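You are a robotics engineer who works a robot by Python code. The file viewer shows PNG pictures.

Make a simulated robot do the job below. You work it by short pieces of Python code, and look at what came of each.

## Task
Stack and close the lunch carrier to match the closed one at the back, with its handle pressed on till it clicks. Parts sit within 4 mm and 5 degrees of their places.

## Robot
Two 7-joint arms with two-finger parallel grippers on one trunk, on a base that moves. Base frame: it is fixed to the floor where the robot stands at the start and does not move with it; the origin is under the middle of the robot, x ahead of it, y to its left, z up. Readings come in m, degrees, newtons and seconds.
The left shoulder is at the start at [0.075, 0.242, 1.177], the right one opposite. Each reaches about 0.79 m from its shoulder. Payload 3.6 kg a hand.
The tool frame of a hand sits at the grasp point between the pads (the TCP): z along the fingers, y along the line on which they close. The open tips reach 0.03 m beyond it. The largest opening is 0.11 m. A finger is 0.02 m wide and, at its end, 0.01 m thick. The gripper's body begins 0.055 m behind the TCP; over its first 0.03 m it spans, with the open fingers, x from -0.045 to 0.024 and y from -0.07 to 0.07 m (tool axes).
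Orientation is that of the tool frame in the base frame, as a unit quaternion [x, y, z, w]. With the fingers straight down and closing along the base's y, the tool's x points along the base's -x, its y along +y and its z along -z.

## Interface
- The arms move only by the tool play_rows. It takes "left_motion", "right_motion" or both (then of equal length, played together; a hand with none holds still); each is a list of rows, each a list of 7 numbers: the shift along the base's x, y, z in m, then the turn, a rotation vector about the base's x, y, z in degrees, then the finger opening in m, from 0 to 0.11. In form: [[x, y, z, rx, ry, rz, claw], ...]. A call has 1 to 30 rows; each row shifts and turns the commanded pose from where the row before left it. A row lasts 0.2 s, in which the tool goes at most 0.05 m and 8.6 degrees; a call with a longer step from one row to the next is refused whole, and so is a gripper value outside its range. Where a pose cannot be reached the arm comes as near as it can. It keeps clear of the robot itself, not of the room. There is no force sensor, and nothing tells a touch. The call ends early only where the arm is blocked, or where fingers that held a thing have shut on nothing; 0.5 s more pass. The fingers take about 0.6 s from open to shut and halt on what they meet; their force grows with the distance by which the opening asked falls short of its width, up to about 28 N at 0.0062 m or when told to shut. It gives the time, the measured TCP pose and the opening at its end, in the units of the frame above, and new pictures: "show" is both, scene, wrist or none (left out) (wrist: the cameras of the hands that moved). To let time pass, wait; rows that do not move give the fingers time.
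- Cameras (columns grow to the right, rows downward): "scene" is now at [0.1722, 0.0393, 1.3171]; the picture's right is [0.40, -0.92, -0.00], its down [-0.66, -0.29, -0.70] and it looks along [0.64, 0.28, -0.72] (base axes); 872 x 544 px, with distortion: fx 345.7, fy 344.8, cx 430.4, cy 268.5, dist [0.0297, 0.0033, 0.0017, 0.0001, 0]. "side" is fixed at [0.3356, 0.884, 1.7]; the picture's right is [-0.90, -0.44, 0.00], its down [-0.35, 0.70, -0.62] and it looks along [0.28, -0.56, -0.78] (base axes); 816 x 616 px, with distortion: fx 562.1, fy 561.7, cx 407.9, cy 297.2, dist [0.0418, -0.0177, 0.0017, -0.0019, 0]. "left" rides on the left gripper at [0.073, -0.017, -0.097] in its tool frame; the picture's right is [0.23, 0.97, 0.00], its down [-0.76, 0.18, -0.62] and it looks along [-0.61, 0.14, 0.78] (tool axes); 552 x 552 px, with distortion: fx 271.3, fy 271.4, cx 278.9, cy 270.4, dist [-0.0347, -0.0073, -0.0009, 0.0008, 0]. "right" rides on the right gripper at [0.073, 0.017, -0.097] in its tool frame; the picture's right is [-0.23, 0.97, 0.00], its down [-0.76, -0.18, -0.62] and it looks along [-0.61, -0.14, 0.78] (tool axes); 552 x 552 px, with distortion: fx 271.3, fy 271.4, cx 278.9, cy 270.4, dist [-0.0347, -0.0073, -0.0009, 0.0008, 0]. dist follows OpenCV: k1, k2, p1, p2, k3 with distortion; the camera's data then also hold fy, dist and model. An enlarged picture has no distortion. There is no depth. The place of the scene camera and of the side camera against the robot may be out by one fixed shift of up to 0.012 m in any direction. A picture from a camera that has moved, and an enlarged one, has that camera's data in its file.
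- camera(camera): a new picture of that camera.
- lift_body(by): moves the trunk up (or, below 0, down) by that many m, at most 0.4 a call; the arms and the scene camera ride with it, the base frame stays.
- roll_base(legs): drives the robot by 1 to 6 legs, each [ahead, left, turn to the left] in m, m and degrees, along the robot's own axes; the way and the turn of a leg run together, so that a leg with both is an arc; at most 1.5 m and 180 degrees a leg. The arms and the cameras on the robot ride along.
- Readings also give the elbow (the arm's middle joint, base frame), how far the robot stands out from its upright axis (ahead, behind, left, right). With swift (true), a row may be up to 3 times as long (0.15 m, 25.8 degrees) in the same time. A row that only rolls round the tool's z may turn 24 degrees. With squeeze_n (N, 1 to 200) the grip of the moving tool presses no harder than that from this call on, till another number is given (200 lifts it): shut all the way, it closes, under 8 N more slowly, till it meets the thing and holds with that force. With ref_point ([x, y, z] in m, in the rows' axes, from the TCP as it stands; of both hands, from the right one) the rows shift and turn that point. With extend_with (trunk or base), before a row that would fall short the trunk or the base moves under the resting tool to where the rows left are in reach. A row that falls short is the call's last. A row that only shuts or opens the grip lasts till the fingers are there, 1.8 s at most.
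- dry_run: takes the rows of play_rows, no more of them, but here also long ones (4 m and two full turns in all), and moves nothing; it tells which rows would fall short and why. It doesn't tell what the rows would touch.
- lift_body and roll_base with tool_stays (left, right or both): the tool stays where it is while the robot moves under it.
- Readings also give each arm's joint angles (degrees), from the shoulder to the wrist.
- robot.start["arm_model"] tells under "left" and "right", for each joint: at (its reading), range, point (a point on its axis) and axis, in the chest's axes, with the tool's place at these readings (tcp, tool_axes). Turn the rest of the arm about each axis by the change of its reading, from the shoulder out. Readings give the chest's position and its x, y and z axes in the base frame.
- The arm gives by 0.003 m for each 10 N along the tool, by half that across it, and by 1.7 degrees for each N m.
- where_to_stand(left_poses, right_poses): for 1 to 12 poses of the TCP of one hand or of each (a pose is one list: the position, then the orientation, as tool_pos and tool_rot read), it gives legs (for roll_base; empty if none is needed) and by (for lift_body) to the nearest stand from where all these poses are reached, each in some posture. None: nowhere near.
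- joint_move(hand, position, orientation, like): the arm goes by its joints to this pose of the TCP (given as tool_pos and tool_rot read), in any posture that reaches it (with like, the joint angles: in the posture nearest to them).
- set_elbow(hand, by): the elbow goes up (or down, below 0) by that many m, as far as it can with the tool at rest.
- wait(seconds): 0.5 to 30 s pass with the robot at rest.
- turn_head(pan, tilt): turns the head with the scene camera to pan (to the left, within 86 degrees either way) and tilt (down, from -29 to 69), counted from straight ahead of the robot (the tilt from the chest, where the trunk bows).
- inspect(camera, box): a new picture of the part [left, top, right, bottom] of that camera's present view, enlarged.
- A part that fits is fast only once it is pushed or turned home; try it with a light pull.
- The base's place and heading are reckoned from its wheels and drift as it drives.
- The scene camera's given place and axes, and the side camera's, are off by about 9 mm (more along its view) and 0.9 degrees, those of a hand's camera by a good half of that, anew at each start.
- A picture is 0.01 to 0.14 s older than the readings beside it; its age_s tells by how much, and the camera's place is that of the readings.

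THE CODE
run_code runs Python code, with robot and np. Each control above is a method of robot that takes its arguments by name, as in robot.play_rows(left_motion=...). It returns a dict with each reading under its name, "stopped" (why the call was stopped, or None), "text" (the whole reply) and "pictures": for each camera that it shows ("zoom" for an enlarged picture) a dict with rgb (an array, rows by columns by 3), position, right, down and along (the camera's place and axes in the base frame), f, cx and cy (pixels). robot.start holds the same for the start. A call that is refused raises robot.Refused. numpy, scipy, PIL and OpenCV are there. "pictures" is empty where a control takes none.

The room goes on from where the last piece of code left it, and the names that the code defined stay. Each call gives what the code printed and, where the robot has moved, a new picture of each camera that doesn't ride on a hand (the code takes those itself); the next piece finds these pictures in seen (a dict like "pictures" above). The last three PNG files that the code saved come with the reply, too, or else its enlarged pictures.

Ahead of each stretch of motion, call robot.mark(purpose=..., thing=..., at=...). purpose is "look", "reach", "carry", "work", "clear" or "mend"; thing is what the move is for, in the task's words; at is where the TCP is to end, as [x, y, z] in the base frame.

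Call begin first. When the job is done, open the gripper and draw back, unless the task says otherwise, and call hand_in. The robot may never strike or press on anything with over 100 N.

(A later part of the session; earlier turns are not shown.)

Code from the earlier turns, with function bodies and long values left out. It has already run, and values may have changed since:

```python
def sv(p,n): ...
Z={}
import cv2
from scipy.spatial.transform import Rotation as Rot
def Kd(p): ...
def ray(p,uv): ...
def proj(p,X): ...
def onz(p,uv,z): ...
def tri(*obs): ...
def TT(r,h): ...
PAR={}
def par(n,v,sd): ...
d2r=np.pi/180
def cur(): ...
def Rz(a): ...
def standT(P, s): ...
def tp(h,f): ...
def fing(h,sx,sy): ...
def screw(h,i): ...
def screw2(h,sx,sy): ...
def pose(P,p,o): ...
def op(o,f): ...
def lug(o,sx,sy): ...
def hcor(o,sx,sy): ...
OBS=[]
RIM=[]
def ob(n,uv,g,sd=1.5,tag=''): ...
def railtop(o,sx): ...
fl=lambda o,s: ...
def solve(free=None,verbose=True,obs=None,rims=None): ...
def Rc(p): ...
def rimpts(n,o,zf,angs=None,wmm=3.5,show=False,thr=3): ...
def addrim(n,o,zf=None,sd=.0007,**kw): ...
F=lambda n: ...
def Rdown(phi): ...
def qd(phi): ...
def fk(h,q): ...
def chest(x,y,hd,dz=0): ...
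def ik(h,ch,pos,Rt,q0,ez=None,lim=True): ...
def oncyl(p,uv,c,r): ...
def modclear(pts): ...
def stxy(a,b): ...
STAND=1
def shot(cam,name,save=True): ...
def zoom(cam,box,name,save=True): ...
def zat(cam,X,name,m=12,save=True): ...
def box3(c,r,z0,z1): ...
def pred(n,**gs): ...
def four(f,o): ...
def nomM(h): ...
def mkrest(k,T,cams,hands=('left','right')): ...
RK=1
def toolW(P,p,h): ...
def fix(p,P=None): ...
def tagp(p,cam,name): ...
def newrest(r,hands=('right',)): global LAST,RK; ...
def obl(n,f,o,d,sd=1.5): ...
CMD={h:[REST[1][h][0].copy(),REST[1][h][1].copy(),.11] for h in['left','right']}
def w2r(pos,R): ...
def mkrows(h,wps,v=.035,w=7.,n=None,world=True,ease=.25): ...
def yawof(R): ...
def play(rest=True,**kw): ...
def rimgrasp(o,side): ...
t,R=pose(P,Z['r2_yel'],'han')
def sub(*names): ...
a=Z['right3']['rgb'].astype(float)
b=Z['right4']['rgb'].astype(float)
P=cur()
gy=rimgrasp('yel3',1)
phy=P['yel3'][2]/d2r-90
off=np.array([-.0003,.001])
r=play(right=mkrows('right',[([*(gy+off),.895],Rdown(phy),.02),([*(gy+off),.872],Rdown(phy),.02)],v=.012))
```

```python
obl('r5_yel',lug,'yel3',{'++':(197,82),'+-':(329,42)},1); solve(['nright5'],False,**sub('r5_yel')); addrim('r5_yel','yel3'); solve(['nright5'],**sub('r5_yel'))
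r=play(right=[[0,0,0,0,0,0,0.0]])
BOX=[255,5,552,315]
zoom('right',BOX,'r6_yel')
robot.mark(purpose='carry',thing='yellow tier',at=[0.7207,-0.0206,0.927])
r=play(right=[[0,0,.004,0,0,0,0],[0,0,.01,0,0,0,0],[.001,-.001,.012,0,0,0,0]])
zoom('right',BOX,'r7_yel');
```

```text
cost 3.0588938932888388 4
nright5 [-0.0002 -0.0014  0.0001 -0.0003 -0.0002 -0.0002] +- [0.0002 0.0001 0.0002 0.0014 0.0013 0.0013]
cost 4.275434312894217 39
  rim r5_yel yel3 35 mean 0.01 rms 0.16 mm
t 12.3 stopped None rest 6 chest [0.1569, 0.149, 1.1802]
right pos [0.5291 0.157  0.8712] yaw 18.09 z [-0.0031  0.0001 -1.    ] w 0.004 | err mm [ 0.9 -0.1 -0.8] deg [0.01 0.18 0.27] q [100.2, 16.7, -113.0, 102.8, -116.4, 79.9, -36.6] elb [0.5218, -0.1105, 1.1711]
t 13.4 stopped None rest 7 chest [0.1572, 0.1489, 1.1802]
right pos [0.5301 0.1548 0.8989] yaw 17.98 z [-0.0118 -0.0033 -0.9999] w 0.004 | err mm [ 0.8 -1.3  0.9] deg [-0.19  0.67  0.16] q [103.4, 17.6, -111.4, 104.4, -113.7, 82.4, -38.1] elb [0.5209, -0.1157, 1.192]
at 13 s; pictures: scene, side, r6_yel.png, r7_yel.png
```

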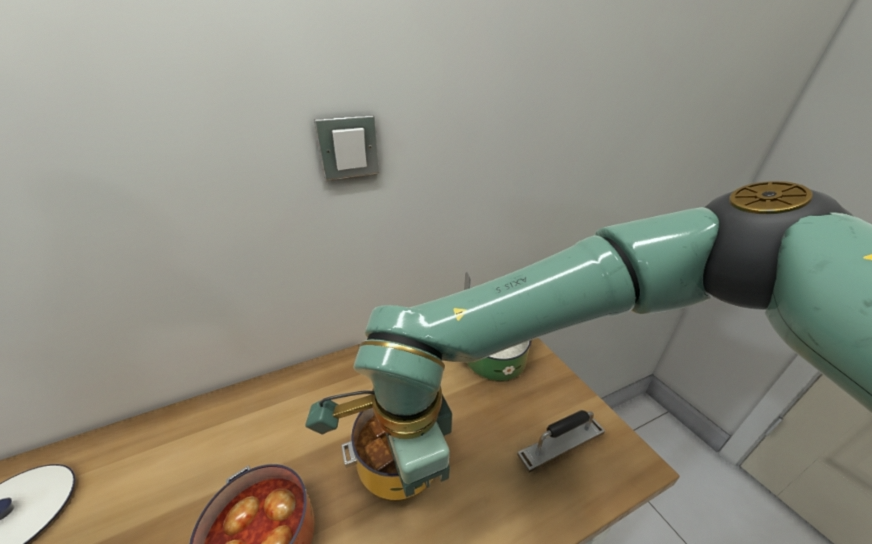

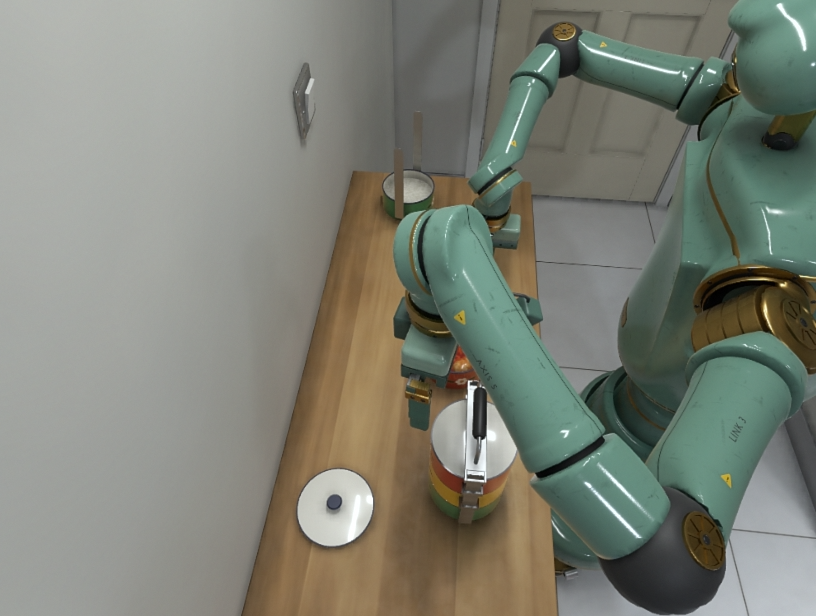

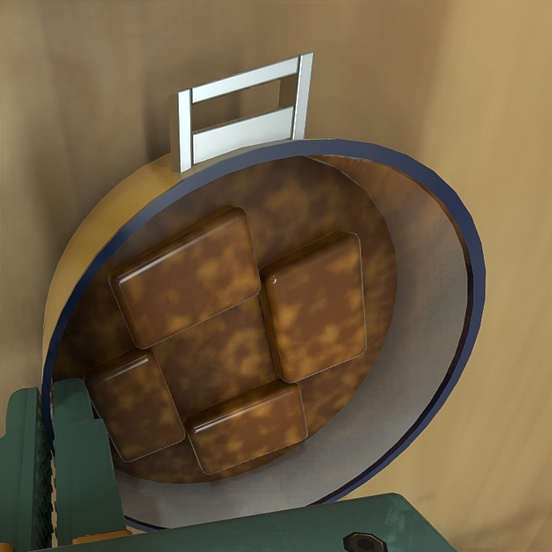

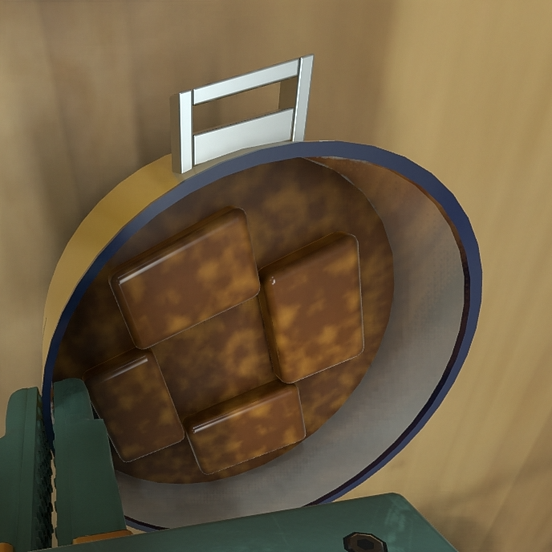

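```python
def slot(o,sx,io,sy): return op(o,lambda P:[sx*(.0700 if io>0 else .0648),sy*.011,P['Lz']])
for nm,n,c in [('inR6','r6_yel',{'++':(178,93),'+-':(314,52)}),('inRy','r7_yel',{'++':(179,94),'+-':(314,54)})]:
    par(nm,[0,.0584,.073,0,0,0],[.003,.001,.002,.05,.05,.05]); obl(n,lug,nm,c,1); solve([nm],False,**sub(n)); addrim(n,nm,angs=np.arange(0,360,5)); solve([nm],**sub(n))
P=cur(); print(pose(P,Z['r6_yel'],'inR6')); print(pose(P,Z['r7_yel'],'inRy'))
def toolfor(nm,t,R):
    q=cur()[nm]; Ro=np.diag([1.,-1,-1])@cv2.Rodrigues(np.array(q[3:]))[0]; Rt=R@Ro.T; return np.array(t)-Rt@q[:3],Rt
G=P['grn']; ztip=P['zt']+P['Rz']
pos,Rt=toolfor('inRy',[G[0],G[1],ztip+.014],Rz(G[2])); print(pos,Rt[:,2],yawof(Rt))
Rcmd=Rot.from_rotvec(np.array([.15,-.6,-.1])*d2r).as_matrix()@Rt
p0=CMD['right'][0]
wps=[([.555,.125,.99],Rz(7*d2r)@Rcmd,0),([.62,.06,1.08],Rz(3.5*d2r)@Rcmd,0),([.675,.012,pos[2]+.008],Rz(1*d2r)@Rcmd,0),(pos+[-.0007,.0012,0],Rcmd,0)]
rows=mkrows('right',wps,v=.028)
X=p0.copy()
for x in rows:
    X=X+x[:3]; c=X+[.0575,.011,-.073]; print(c.round(3),np.linalg.norm(c[:2]-(G[:2]+.0673*np.array([np.cos(G[2]),np.sin(G[2])]))).round(3))
print(robot.dry_run(right_motion=rows)['text'])
```

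```text
cost 0.014748867374483332 4
inR6 [ 0.0003  0.0583  0.0731 -0.0023 -0.0021 -0.0052] +- [0.0003 0.0004 0.0003 0.0065 0.0059 0.0031]
cost 2.085458197037042 54
  rim r6_yel inR6 50 mean 0.06 rms 0.18 mm
cost 0.01630740959921262 4
inRy [ 0.      0.0579  0.0736  0.0065 -0.0036 -0.0096] +- [0.0003 0.0004 0.0003 0.0065 0.0059 0.0031]
cost 2.1432640544992685 54
  rim r7_yel inRy 50 mean 0.04 rms 0.18 mm
(array([0.5851, 0.177 , 0.798 ]), array([[-0.3083, -0.9513,  0.0016],
       [ 0.9513, -0.3083, -0.0028],
       [ 0.0032,  0.0007,  1.    ]]))
(array([0.585 , 0.1741, 0.8246]), array([[-0.3022, -0.953 ,  0.019 ],
       [ 0.9532, -0.3023,  0.002 ],
       [ 0.0039,  0.0187,  0.9998]]))
[ 0.7209 -0.021   1.0975] [ 0.007  -0.0025 -1.    ] 9.177774724375777
[0.588 0.166 0.831] 0.212
[0.591 0.16  0.85 ] 0.207
[0.597 0.153 0.874] 0.198
[0.604 0.143 0.897] 0.187
[0.613 0.133 0.92 ] 0.174
[0.623 0.122 0.941] 0.16
[0.635 0.11  0.961] 0.145
[0.648 0.096 0.979] 0.128
[0.663 0.082 0.995] 0.109
[0.679 0.067 1.009] 0.091
[0.696 0.051 1.02 ] 0.073
[0.714 0.035 1.029] 0.058
[0.734 0.019 1.032] 0.05
[0.755 0.003 1.031] 0.053
[ 0.771 -0.007  1.026] 0.062
[ 0.776 -0.011  1.024] 0.066
every row is in reach
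at 13 s; pictures: scene, side
```

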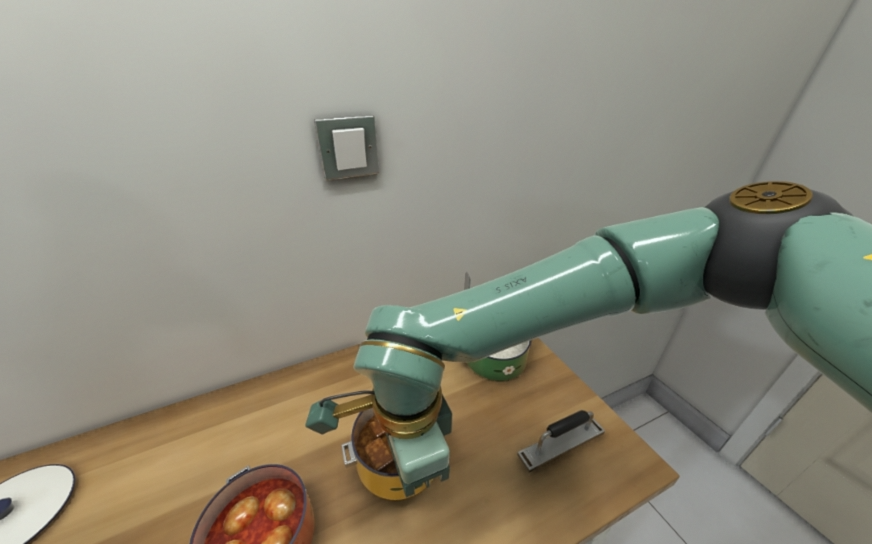

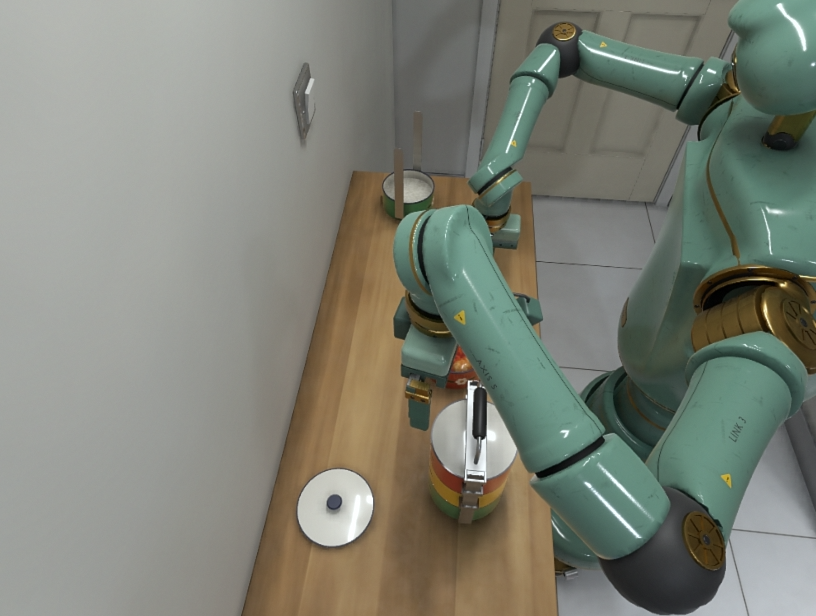

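```python
wps=[([.553,.127,1.0],Rz(7*d2r)@Rcmd,0),([.615,.06,1.092],Rz(3.5*d2r)@Rcmd,0),([.675,.008,pos[2]+.009],Rz(1*d2r)@Rcmd,0),(pos+[-.0007,.0012,0],Rcmd,0)]
r=play(right=mkrows('right',wps,v=.028)+[[0]*7])
def tips(o='grn'): P=cur(); return np.array([railtop(o,s)(P,None) for s in(1,-1)])
T=tips()
zoom('right',BOX,'r8'); pred('r8',**four(lug,'inRy'),rl=railtop('grn',1))
zat('scene',np.r_[T,T+[0,0,.08],T-[0,0,.02]],'s8',8); pred('s8',**four(lug,'inRy'),rl=railtop('grn',1),rr=railtop('grn',-1),f=fl('inRy',1))
zat('side',np.r_[T,T+[0,0,.08],T-[0,0,.02]],'d8',10); pred('d8',**four(lug,'inRy'),rl=railtop('grn',1),rr=railtop('grn',-1))
```

```text
t 17.2 stopped None rest 8 chest [0.1574, 0.1488, 1.1802]
right pos [ 0.7198 -0.0228  1.0972] yaw 9.34 z [ 0.0161 -0.0017 -0.9999] w 0.004 | err mm [ 1.  -1.  -0.3] deg [-0.11  0.08  0.43] q [124.5, 31.7, -114.7, 70.7, -100.1, 105.4, -91.0] elb [0.4847, -0.194, 1.2873]
r8 {'inRy+1+1': (179.1, 93.4), 'inRy+1-1': (313.6, 53.9), 'inRy-1+1': (189.9, 540.8), 'inRy-1-1': (256.6, 530.4), 'rl': (171.4, 119.4)}
s8 {'inRy+1+1': (159.6, 212.5), 'inRy+1-1': (120.4, 154.6), 'inRy-1+1': (768.6, 140.7), 'inRy-1-1': (707.2, 88.5), 'rl': (148.8, 422.4), 'rr': (671.4, 353.7), 'f': (553.9, 353.4)}
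d8 {'inRy+1+1': (380.5, 348.9), 'inRy+1-1': (296.3, 332.8), 'inRy-1+1': (511.7, 104.7), 'inRy-1-1': (433.2, 90.8), 'rl': (347.6, 501.6), 'rr': (468.3, 275.3)}
at 17 s; pictures: scene, side, r8.png, s8.png, d8.png
```

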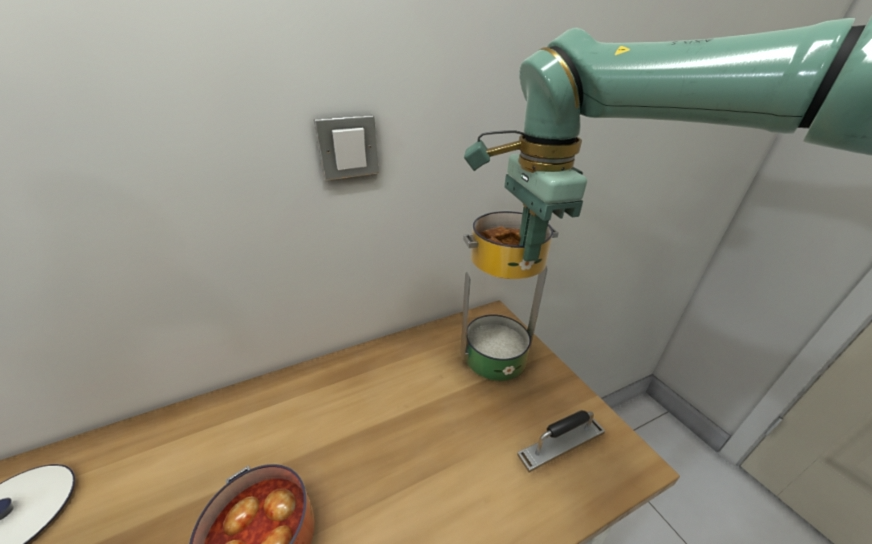

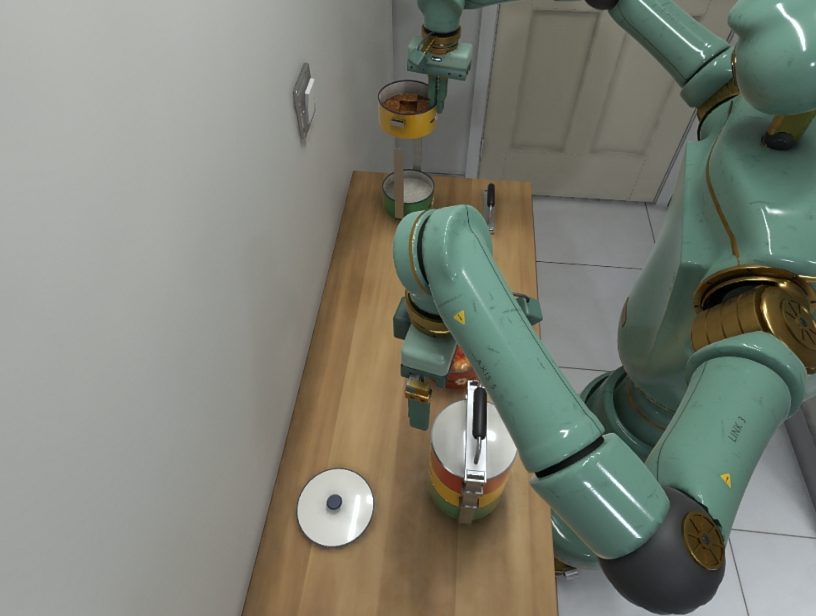

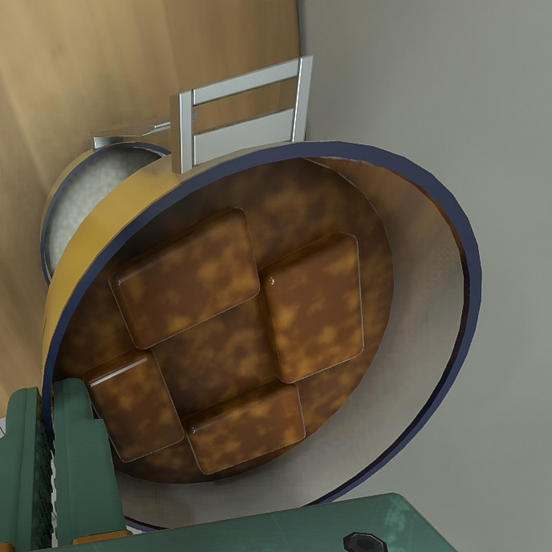

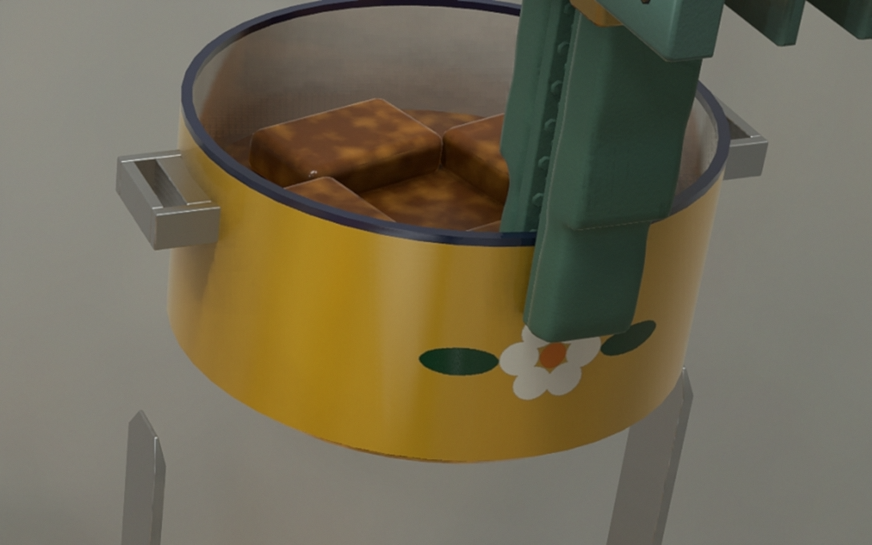

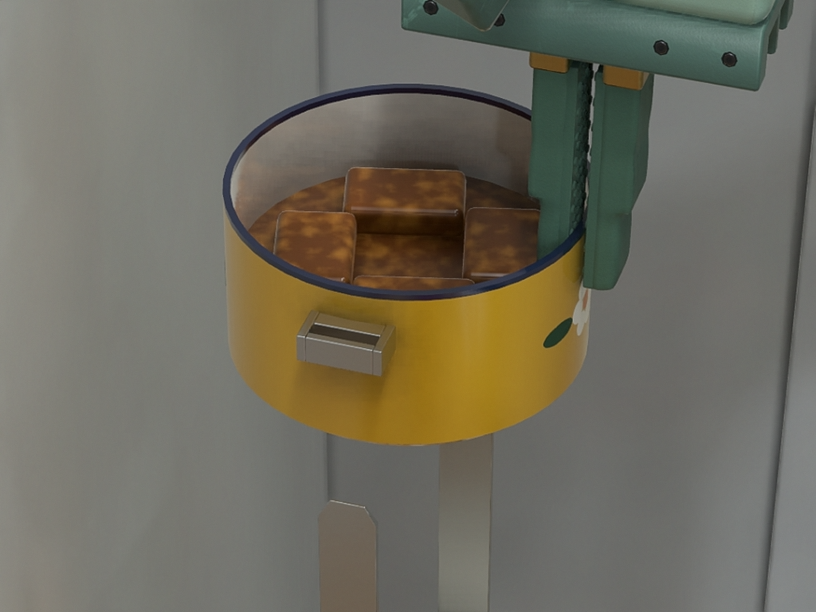

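```python
par('Rw',.006,.002)
def railc(o,sx,sy): return op(o,lambda P:[sx*P['Rr'],sy*P['Rw'],P['Rz']])
obl('r8',lug,'inRy',{'++':(179,94),'+-':(314,54)},1); ob('r8',(154,126),railc('grn',1,1),1.5)
obl('s8',lug,'inRy',{'++':(156,214),'+-':(117,156),'-+':(768,141)},1.2); obl('s8',railc,'grn',{'+-':(140,409),'++':(157,437),'-+':(685,366)},1.2); ob('s8',(552,355),fl('inRy',1))
obl('d8',lug,'inRy',{'++':(382,351),'+-':(297,335)},1.2); obl('d8',railc,'grn',{'+-':(330,499),'++':(366,505)},1.2)
ob('d8',(661,47),screw('right',-1)); ob('d8',(729,59),screw('right',-2)); ob('d8',(431,7),screw('right',2))
for n in['r8','s8','d8']: addrim(n,'inRy')
addrim('r8','grn',angs=np.arange(0,110,5),wmm=5)
solve(verbose=False); P=cur()
for k in['zt','H','Lz','Rz','Rr','Rw','grn','inRy','right','st1','nright8','nscene8']: print(k,P[k])
def rel(n,nm,base='grn'):
    P=cur(); t,R=pose(P,Z[n],nm); tg,Rg=pose(P,Z[n],base); zz=P['Lz']-.008 if nm[3] in 'yr' else 0
    for s in(1,-1): print(' slot',s,'off mm',((Rg.T@(t+R@[s*.0674,0,zz]-tg)-[s*.0674,0,P['Rz']])*1e3).round(1))
    print(' origin',(Rg.T@(t-tg)*1e3).round(1),'rot deg',(Rot.from_matrix(Rg.T@R).as_rotvec()/d2r).round(2))
rel('r8','inRy')
```

```text
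cost 105.74800711529373 1474
  out d_red [650. 207.] [-1.037  -2.9307]
  out s_base [317.  63.] [0.8933 3.8636]
zt 0.7981442595164613
H 0.060621572627036095
Lz 0.04990217655626817
Rz 0.2119139510394119
Rr 0.06761594963341776
Rw 0.006149118946758598
grn [ 0.7791 -0.012   1.7239]
inRy [-0.0002  0.0581  0.0736  0.0045  0.0016 -0.0107]
right [-0.0011  0.0028 -0.0016 -0.0076 -0.0002  0.0057]
st1 [0.0012 0.0022 0.003 ]
nright8 [-0.0004  0.0005 -0.0001  0.0005 -0.0007 -0.    ]
nscene8 [ 0.0001 -0.0002  0.0004 -0.0005 -0.0002 -0.0002]
 slot 1 off mm [ 1.5  0.1 56. ]
 slot -1 off mm [ 1.5 -0.2 56.7]
 origin [  1.2  -0.5 226.3] rot deg [-0.69  0.31  0.12]
at 17 s; pictures: none, as the robot has not moved
```

```python
def target(h,n,nm,z,base='grn',dxy=(0,0),krot=1.):
    # commanded pose (world) that brings the held thing level, on the axis of base, origin at height z over table
    P=cur(); t,R=pose(P,Z[n],nm); tg,Rg=pose(P,Z[n],base); to,Ro=toolW(P,Z[n],h)
    D=Rot.from_rotvec(Rot.from_matrix(Rg@R.T).as_rotvec()*krot).as_matrix(); td=tg+Rg@[dxy[0],dxy[1],z]
    tn=td+D@(to-t); A,tt=standT(P,STAND)
    return A@CMD[h][0]+tt+(tn-to),D@A@CMD[h][1]
pos,Rt=target('right','r8','inRy',P['Rz']-.042+.005,krot=.8)
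r=play(right=mkrows('right',[(pos+[0,0,.03],Rt,0),(pos,Rt,0)],v=.012)+[[0]*7])
def views(nm,k,base='grn'):
    T=tips(base)
    zoom('right',[320,15,450,145],'r%d'%k); pred('r%d'%k,a=lug(nm,1,1),b=lug(nm,1,-1),r1=railc(base,1,1),r2=railc(base,1,-1))
    zat('scene',np.r_[T,T+[0,0,.03],T-[0,0,.03]],'s%d'%k,10); pred('s%d'%k,**four(lug,nm),**four(railc,base),f=fl(nm,1))
    zat('side',np.r_[T,T+[0,0,.03],T-[0,0,.02]],'d%d'%k,14); pred('d%d'%k,**four(lug,nm),**four(railc,base))
views('inRy',RK)
```

```text
t 19.0 stopped None rest 9 chest [0.1574, 0.1488, 1.1802]
right pos [ 0.7194 -0.0237  1.0468] yaw 8.74 z [ 0.01   -0.0029 -0.9999] w 0.004 | err mm [ 0.3 -0.5  0.2] deg [-0.33 -0.15 -0.08] q [119.2, 33.0, -114.2, 73.1, -101.0, 99.6, -86.3] elb [0.4886, -0.2001, 1.2589]
r9 {'a': (168.6, 94.2), 'b': (495.7, -1.4), 'r1': (212.6, 144.2), 'r2': (338.6, 107.0)}
s9 {'inRy+1+1': (97.2, 302.4), 'inRy+1-1': (52.1, 223.0), 'inRy-1+1': (833.9, 205.3), 'inRy-1-1': (762.5, 133.1), 'grn+1+1': (105.3, 336.7), 'grn+1-1': (84.6, 301.2), 'grn-1+1': (771.4, 247.4), 'grn-1-1': (740.2, 214.9), 'f': (568.4, 478.2)}
d9 {'inRy+1+1': (378.8, 435.6), 'inRy+1-1': (284.5, 416.5), 'inRy-1+1': (531.2, 148.8), 'inRy-1-1': (443.0, 132.3), 'grn+1+1': (358.9, 459.7), 'grn+1-1': (317.3, 451.6), 'grn-1+1': (497.3, 195.1), 'grn-1-1': (458.2, 188.1)}
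at 19 s; pictures: scene, side, r9.png, s9.png, d9.png
```

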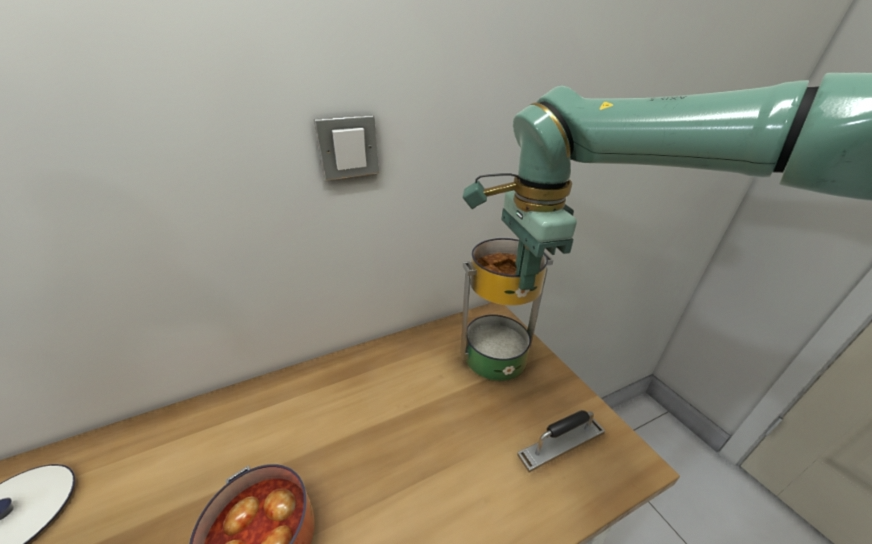

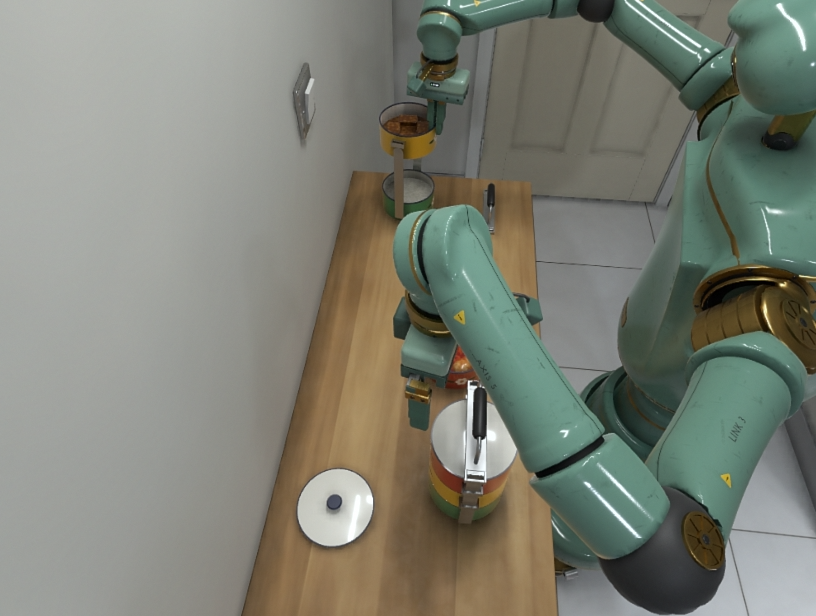

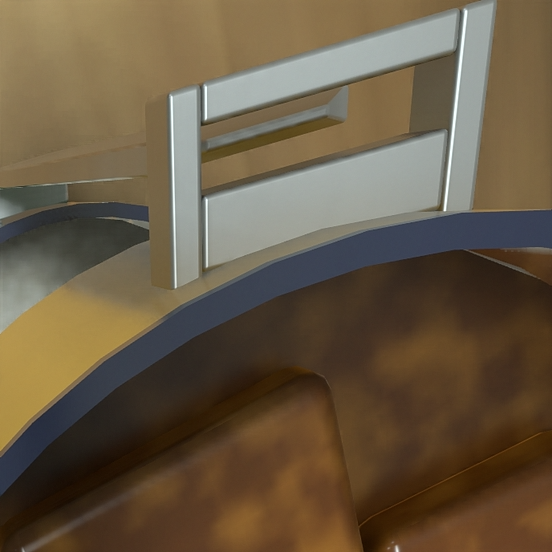

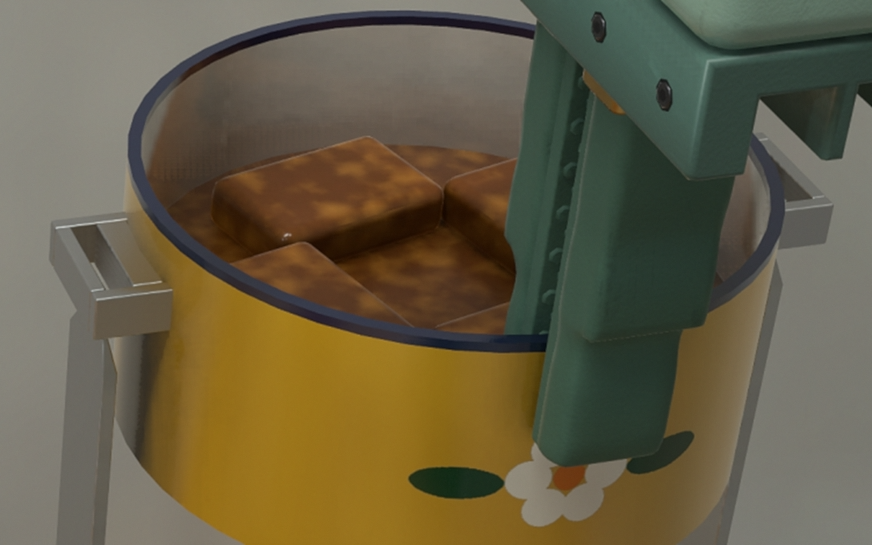

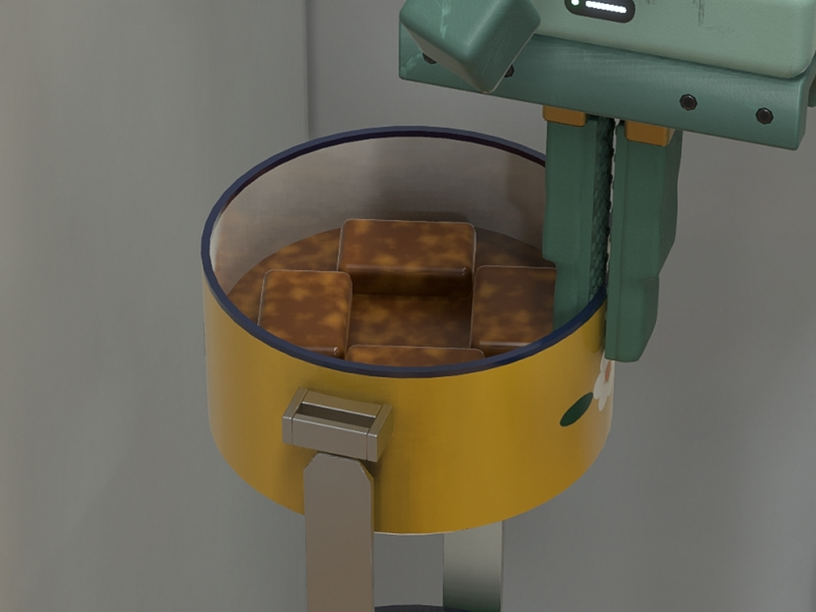

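```python
obl('r9',lug,'inRy',{'++':(167,94)},2); ob('r9',(334,106),railc('grn',1,-1),3)
obl('s9',lug,'inRy',{'++':(95,301),'+-':(50,222),'-+':(833,204)},1.2); ob('s9',(599,26),screw('right',-1)); ob('s9',(665,94),screw('right',-2))
obl('d9',lug,'inRy',{'++':(378,437),'+-':(283,418)},1.2); obl('d9',railc,'grn',{'+-':(317,452),'++':(359,460)},1.2); ob('d9',(688,102),screw('right',-1)); ob('d9',(765,116),screw('right',-2))
for n in['s9','d9']: addrim(n,'inRy')
solve(['nright9','nscene9'],**sub('r9','s9','d9')); rel('r9','inRy')
pos,Rt=target('right','r9','inRy',P['Rz']-.042-.022,krot=.5)
r=play(right=mkrows('right',[(pos+[0,0,.023],Rt,0),(pos,Rt,0)],v=.005))
views('inRy',RK)
```

```text
nright9 [ 0.0005  0.     -0.0002 -0.      0.0001  0.001 ] +- [0.0002 0.0002 0.0002 0.001  0.0009 0.0011]
nscene9 [-0.0001  0.0001  0.0008 -0.0004  0.0005 -0.0004] +- [0.0005 0.0005 0.0006 0.0009 0.0009 0.0013]
cost 13.560650206117604 98
  rim s9 inRy 33 mean -0.03 rms 0.38 mm
  rim d9 inRy 39 mean 0.05 rms 0.33 mm
 slot 1 off mm [-0.5 -0.6  5. ]
 slot -1 off mm [-0.5  0.4  5.8]
 origin [ -0.7  -0.3 175.4] rot deg [-0.28  0.34 -0.42]
t 20.9 stopped None rest 10 chest [0.1573, 0.1488, 1.1802]
right pos [ 0.7191 -0.0221  1.0197] yaw 9.28 z [ 0.001   0.0046 -1.    ] w 0.004 | err mm [0.2 0.8 0.4] deg [-0.04  0.2   0.25] q [116.1, 33.5, -113.9, 73.8, -101.2, 96.5, -84.9] elb [0.4929, -0.2013, 1.2459]
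r10 {'a': (168.6, 94.2), 'b': (495.7, -1.4), 'r1': (316.0, 162.7), 'r2': (474.4, 118.9)}
s10 {'inRy+1+1': (79.0, 427.9), 'inRy+1-1': (34.3, 346.5), 'inRy-1+1': (794.6, 329.0), 'inRy-1-1': (725.2, 255.1), 'grn+1+1': (105.3, 336.8), 'grn+1-1': (84.6, 301.2), 'grn-1+1': (771.4, 247.4), 'grn-1-1': (740.2, 215.0), 'f': (537.9, 601.7)}
d10 {'inRy+1+1': (380.0, 520.3), 'inRy+1-1': (287.0, 502.3), 'inRy-1+1': (525.5, 235.0), 'inRy-1-1': (438.5, 219.5), 'grn+1+1': (358.9, 459.7), 'grn+1-1': (317.3, 451.6), 'grn-1+1': (497.3, 195.1), 'grn-1-1': (458.2, 188.1)}
at 21 s; pictures: scene, side, r10.png, s10.png, d10.png
```

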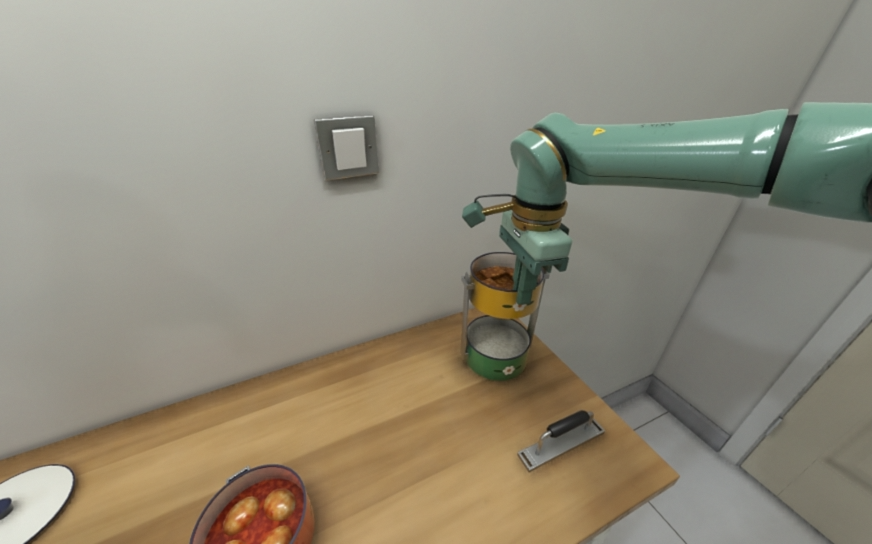

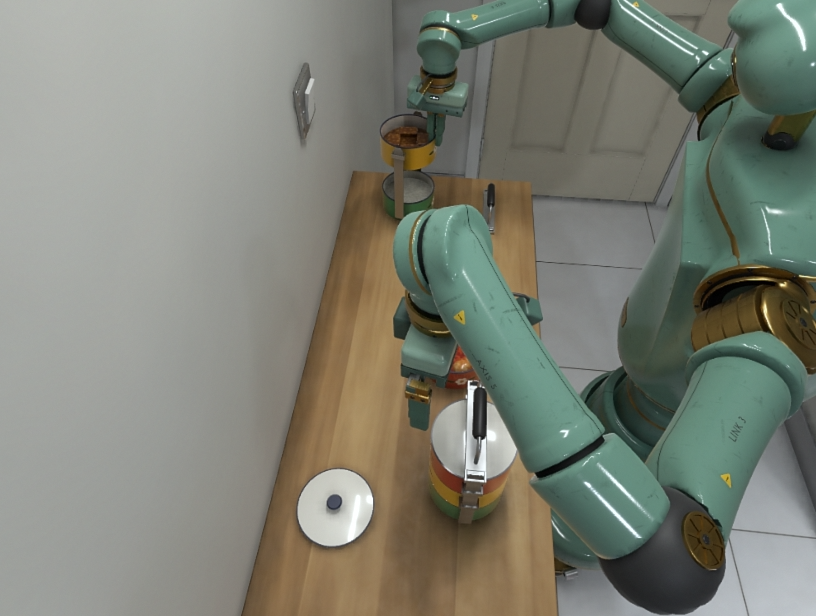

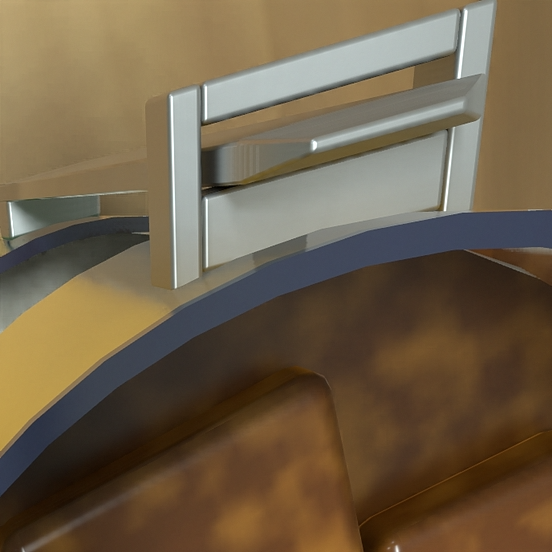

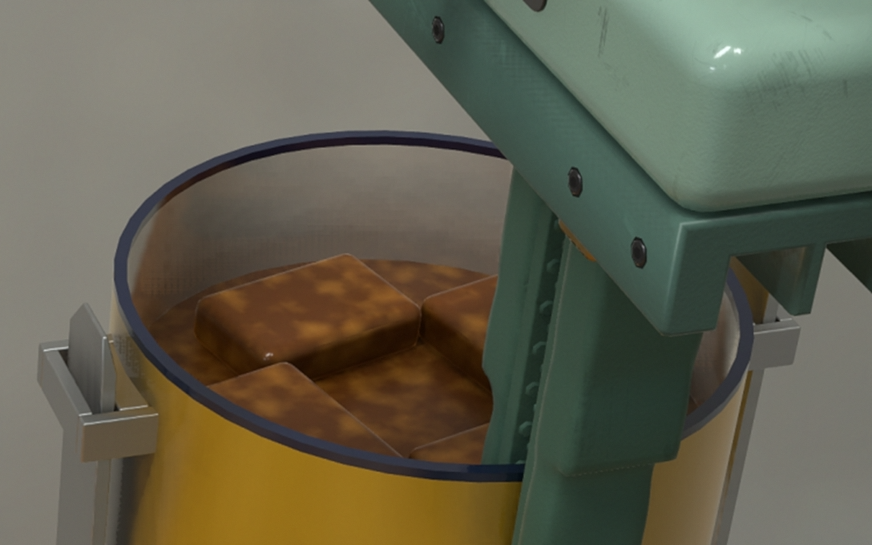

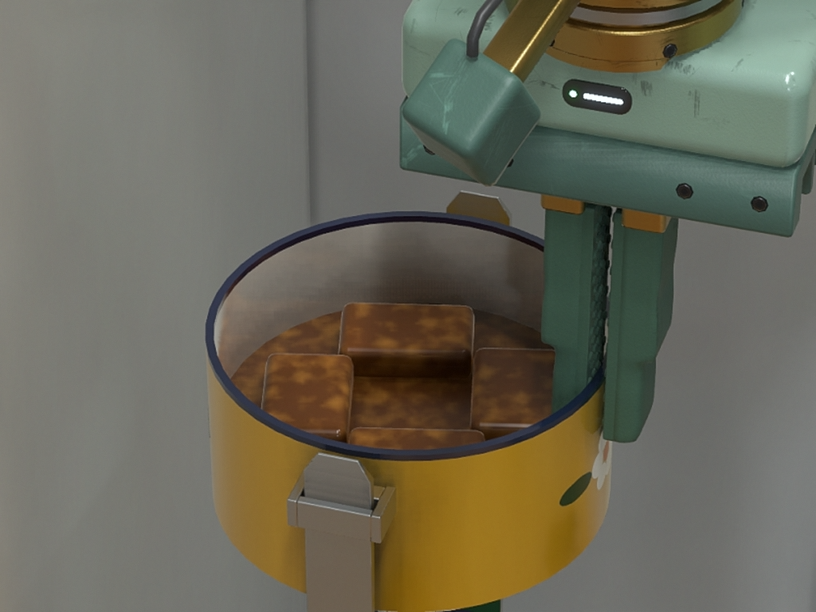

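```python
par('pitch',.056,.005)
for i,(a,b) in enumerate([((464,463),(151,72)),((416,401),(193,87)),((360,330),(247,107))]):
    g_=op('mod',lambda P,i=i:[0,P['R']+.001,P['Fz']+i*P['pitch']])
    if i: ob('s_model',a,g_); ob('l_model',b,g_)
solve(['pitch'],obs=OBS[-4:],rims=[])
obl('s10',lug,'inRy',{'++':(81,425),'+-':(38,344),'-+':(801,326)},1.2); obl('d10',lug,'inRy',{'++':(382,518),'+-':(288,500)},1.2)
ob('s10',(575,182),screw('right',-1)); ob('s10',(639,252),screw('right',-2)); ob('s10',(438,30),screw('right',1)); ob('d10',(684,191),screw('right',-1)); ob('d10',(759,204),screw('right',-2))
for n in['s10','d10']: addrim(n,'inRy')
PAR['nscene10'][1]=PAR['nscene9'][0].copy(); PAR['nscene10'][2]*=.3
solve(['nright10','nscene10'],**sub('s10','d10')); rel('r10','inRy'); P=cur()
pos,Rt=target('right','r10','inRy',P['pitch']+.009,krot=.5)
r=play(right=mkrows('right',[(pos+[0,0,.06],Rt,0),(pos,Rt,0)],v=.012))
zat('scene',box3(G,.07,.8,1.012),'s11',2); pred('s11',**four(lug,'inRy'),**four(railc,'grn'),f=fl('grn',1),f2=fl('inRy',1))
zat('side',box3(G,.07,.8,1.012),'d11',2); pred('d11',**four(lug,'inRy'),**four(railc,'grn'))
sv(Z['right11'],'right11.png')
```

```text
pitch [0.0549] +- [0.0003]
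cost 0.22869370593069593 8
nright10 [ 0.0001 -0.0007  0.0002  0.0003 -0.0016  0.0002] +- [0.0002 0.0003 0.0002 0.0009 0.0009 0.0011]
nscene10 [-0.0002 -0.      0.0008 -0.0003  0.0002 -0.0005] +- [0.0002 0.0002 0.0002 0.0004 0.0004 0.0005]
cost 15.589443101483266 93
  out s10 [ 81. 425.] [2.6045 0.4974]
  rim s10 inRy 34 mean -0.13 rms 0.39 mm
  rim d10 inRy 39 mean 0.06 rms 0.30 mm
 slot 1 off mm [  1.3   0.7 -21.4]
 slot -1 off mm [  1.3   0.5 -21.8]
 origin [  1.4   0.7 148.4] rot deg [ 0.07 -0.16  0.07]
t 23.3 stopped None rest 11 chest [0.1574, 0.1488, 1.1802]
right pos [ 0.7205 -0.0251  0.9357] yaw 9.26 z [ 0.0007  0.0047 -1.    ] w 0.004 | err mm [ 0.7 -1.   0.9] deg [0.04 0.25 0.27] q [106.4, 33.4, -113.6, 73.1, -103.1, 87.0, -80.3] elb [0.5004, -0.1983, 1.1997]
s11 {'inRy+1+1': (283.8, 302.1), 'inRy+1-1': (265.9, 263.9), 'inRy-1+1': (573.4, 255.7), 'inRy-1-1': (546.2, 220.7), 'grn+1+1': (299.1, 115.4), 'grn+1-1': (290.1, 99.9), 'grn-1+1': (590.1, 76.3), 'grn-1-1': (576.5, 62.2), 'f': (448.6, 473.9), 'f2': (468.2, 375.5)}
d11 {'inRy+1+1': (387.3, 411.6), 'inRy+1-1': (325.2, 398.8), 'inRy-1+1': (485.0, 209.5), 'inRy-1-1': (426.7, 198.4), 'grn+1+1': (371.0, 210.4), 'grn+1-1': (341.5, 204.7), 'grn-1+1': (469.0, 23.0), 'grn-1-1': (441.3, 18.1)}
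at 23 s; pictures: scene, side, s11.png, d11.png, right11.png
```

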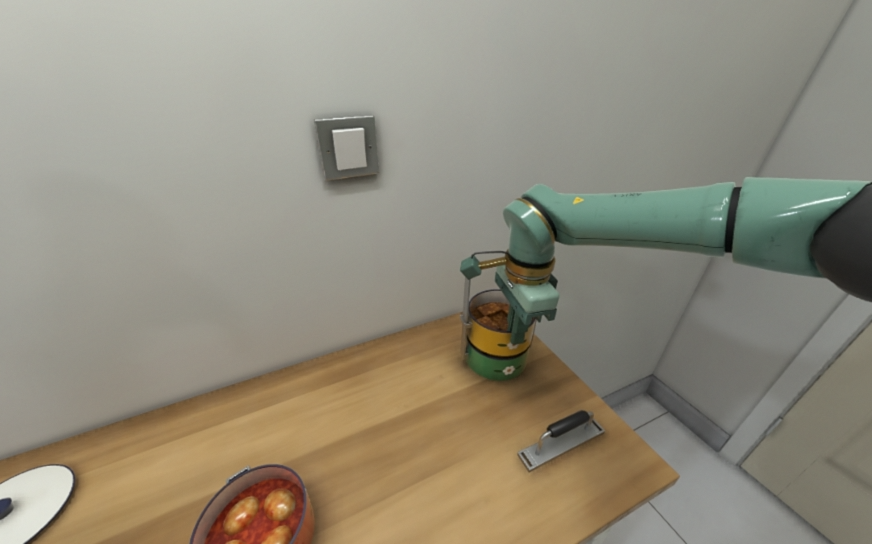

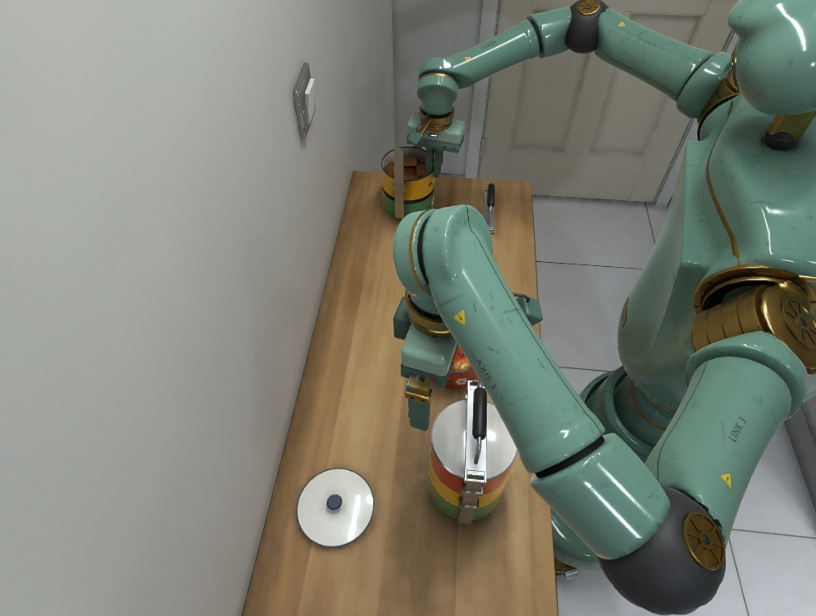

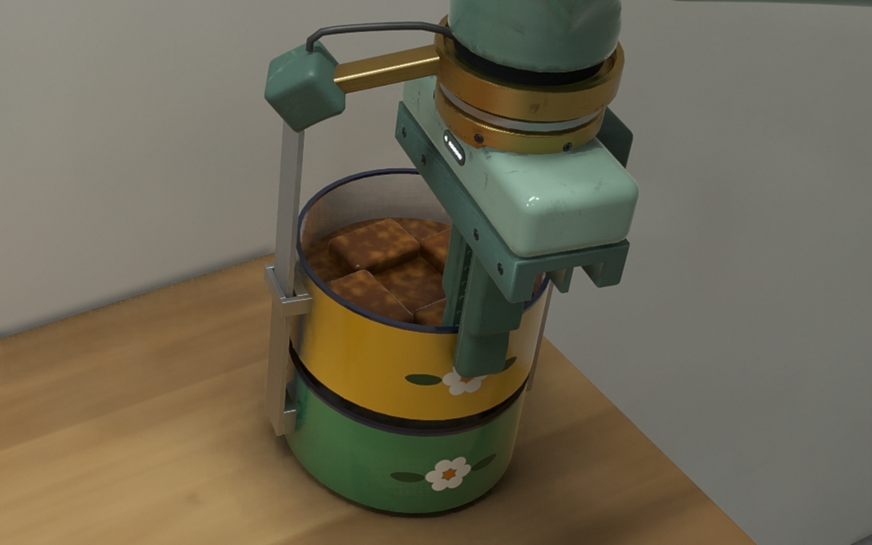

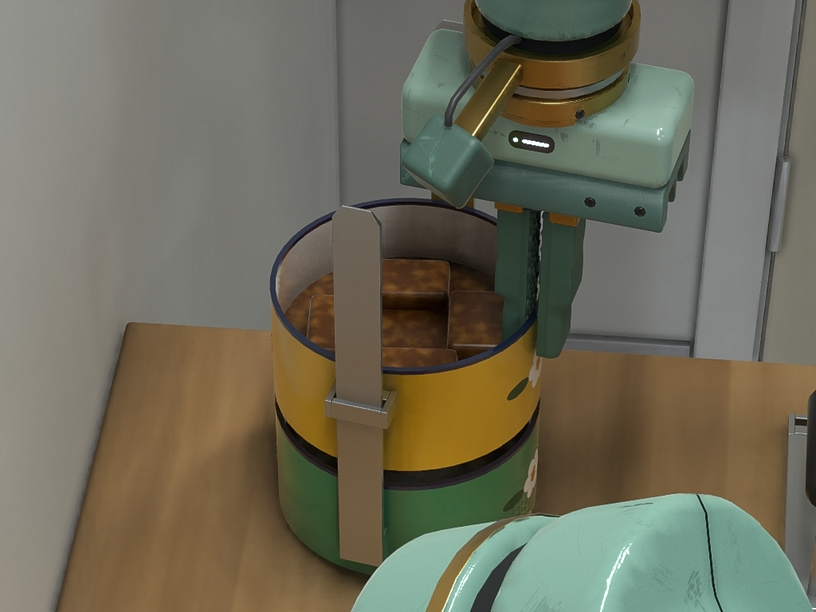

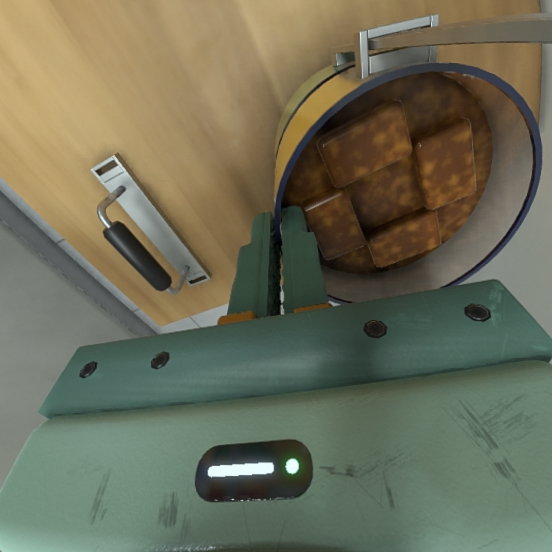

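```python
obl('s11',lug,'inRy',{'++':(283,304),'+-':(264,266)},1); obl('d11',lug,'inRy',{'++':(388,412),'+-':(325,400)},1); ob('s11',(448,474),fl('grn',1),1)
ob('s11',(476,235),screw('right',-1)); ob('s11',(500,269),screw('right',-2)); ob('s11',(423,160),screw('right',1)); ob('s11',(404,132),screw('right',2)); ob('d11',(590,202),screw('right',-1)); ob('d11',(640,211),screw('right',-2))
obl('right11',hcor,'han',{'++':(91,169),'+-':(115,153),'--':(207,278)},1)
for n in['s11','d11']: addrim(n,'inRy')
solve(['nright11','nscene11'],**sub('s11','d11','right11')); rel('s11','inRy')
pos,Rt=target('right','s11','inRy',P['pitch']-.0012,krot=.3)
r=play(right=mkrows('right',[(pos,Rt,0)],v=.005))
zat('scene',box3(G,.07,.8,.93),'s12',2); pred('s12',**four(lug,'inRy'),f=fl('grn',1),f2=fl('inRy',1))
zat('side',box3(G,.07,.8,.93),'d12',2); pred('d12',**four(lug,'inRy')); zoom('right',BOX,'r12'); rel('r12','inRy')
```

```text
nright11 [-0.      0.0004 -0.0002 -0.0001 -0.001   0.0012] +- [0.0002 0.0003 0.0002 0.0011 0.0011 0.0013]
nscene11 [-0.0001 -0.0003 -0.     -0.0001  0.0005  0.0001] +- [0.0006 0.0006 0.0006 0.0009 0.001  0.0015]
cost 14.670495102510472 87
  out right11 [207. 278.] [3.7657 0.1702]
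  rim s11 inRy 25 mean -0.04 rms 0.24 mm
  rim d11 inRy 34 mean 0.11 rms 0.24 mm
 slot 1 off mm [  -0.8   -0.1 -105.9]
 slot -1 off mm [  -0.8   -0.4 -106.3]
 origin [-0.7 -0.2 63.9] rot deg [ 0.12 -0.15  0.11]
t 24.5 stopped None rest 12 chest [0.157, 0.1489, 1.1803]
right pos [ 0.7205 -0.0242  0.9267] yaw 9.33 z [ 0.0047  0.0028 -1.    ] w 0.004 | err mm [ 1.  -0.9  2.1] deg [-0.04  0.07  0.37] q [105.4, 33.2, -113.6, 72.8, -103.5, 85.9, -79.8] elb [0.5002, -0.1988, 1.1952]
s12 {'inRy+1+1': (252.0, 240.7), 'inRy+1-1': (228.4, 189.3), 'inRy-1+1': (635.4, 177.5), 'inRy-1-1': (599.5, 130.4), 'f': (475.5, 450.1), 'f2': (495.9, 337.9)}
d12 {'inRy+1+1': (379.0, 363.9), 'inRy+1-1': (295.0, 346.5), 'inRy-1+1': (510.5, 88.2), 'inRy-1-1': (431.6, 73.0)}
 slot 1 off mm [  -0.4   -0.3 -114.8]
 slot -1 off mm [  -0.4   -0.6 -114.8]
 origin [-0.4 -0.5 55.2] rot deg [-0.04 -0.02  0.11]
at 25 s; pictures: scene, side, s12.png, d12.png, r12.png
```

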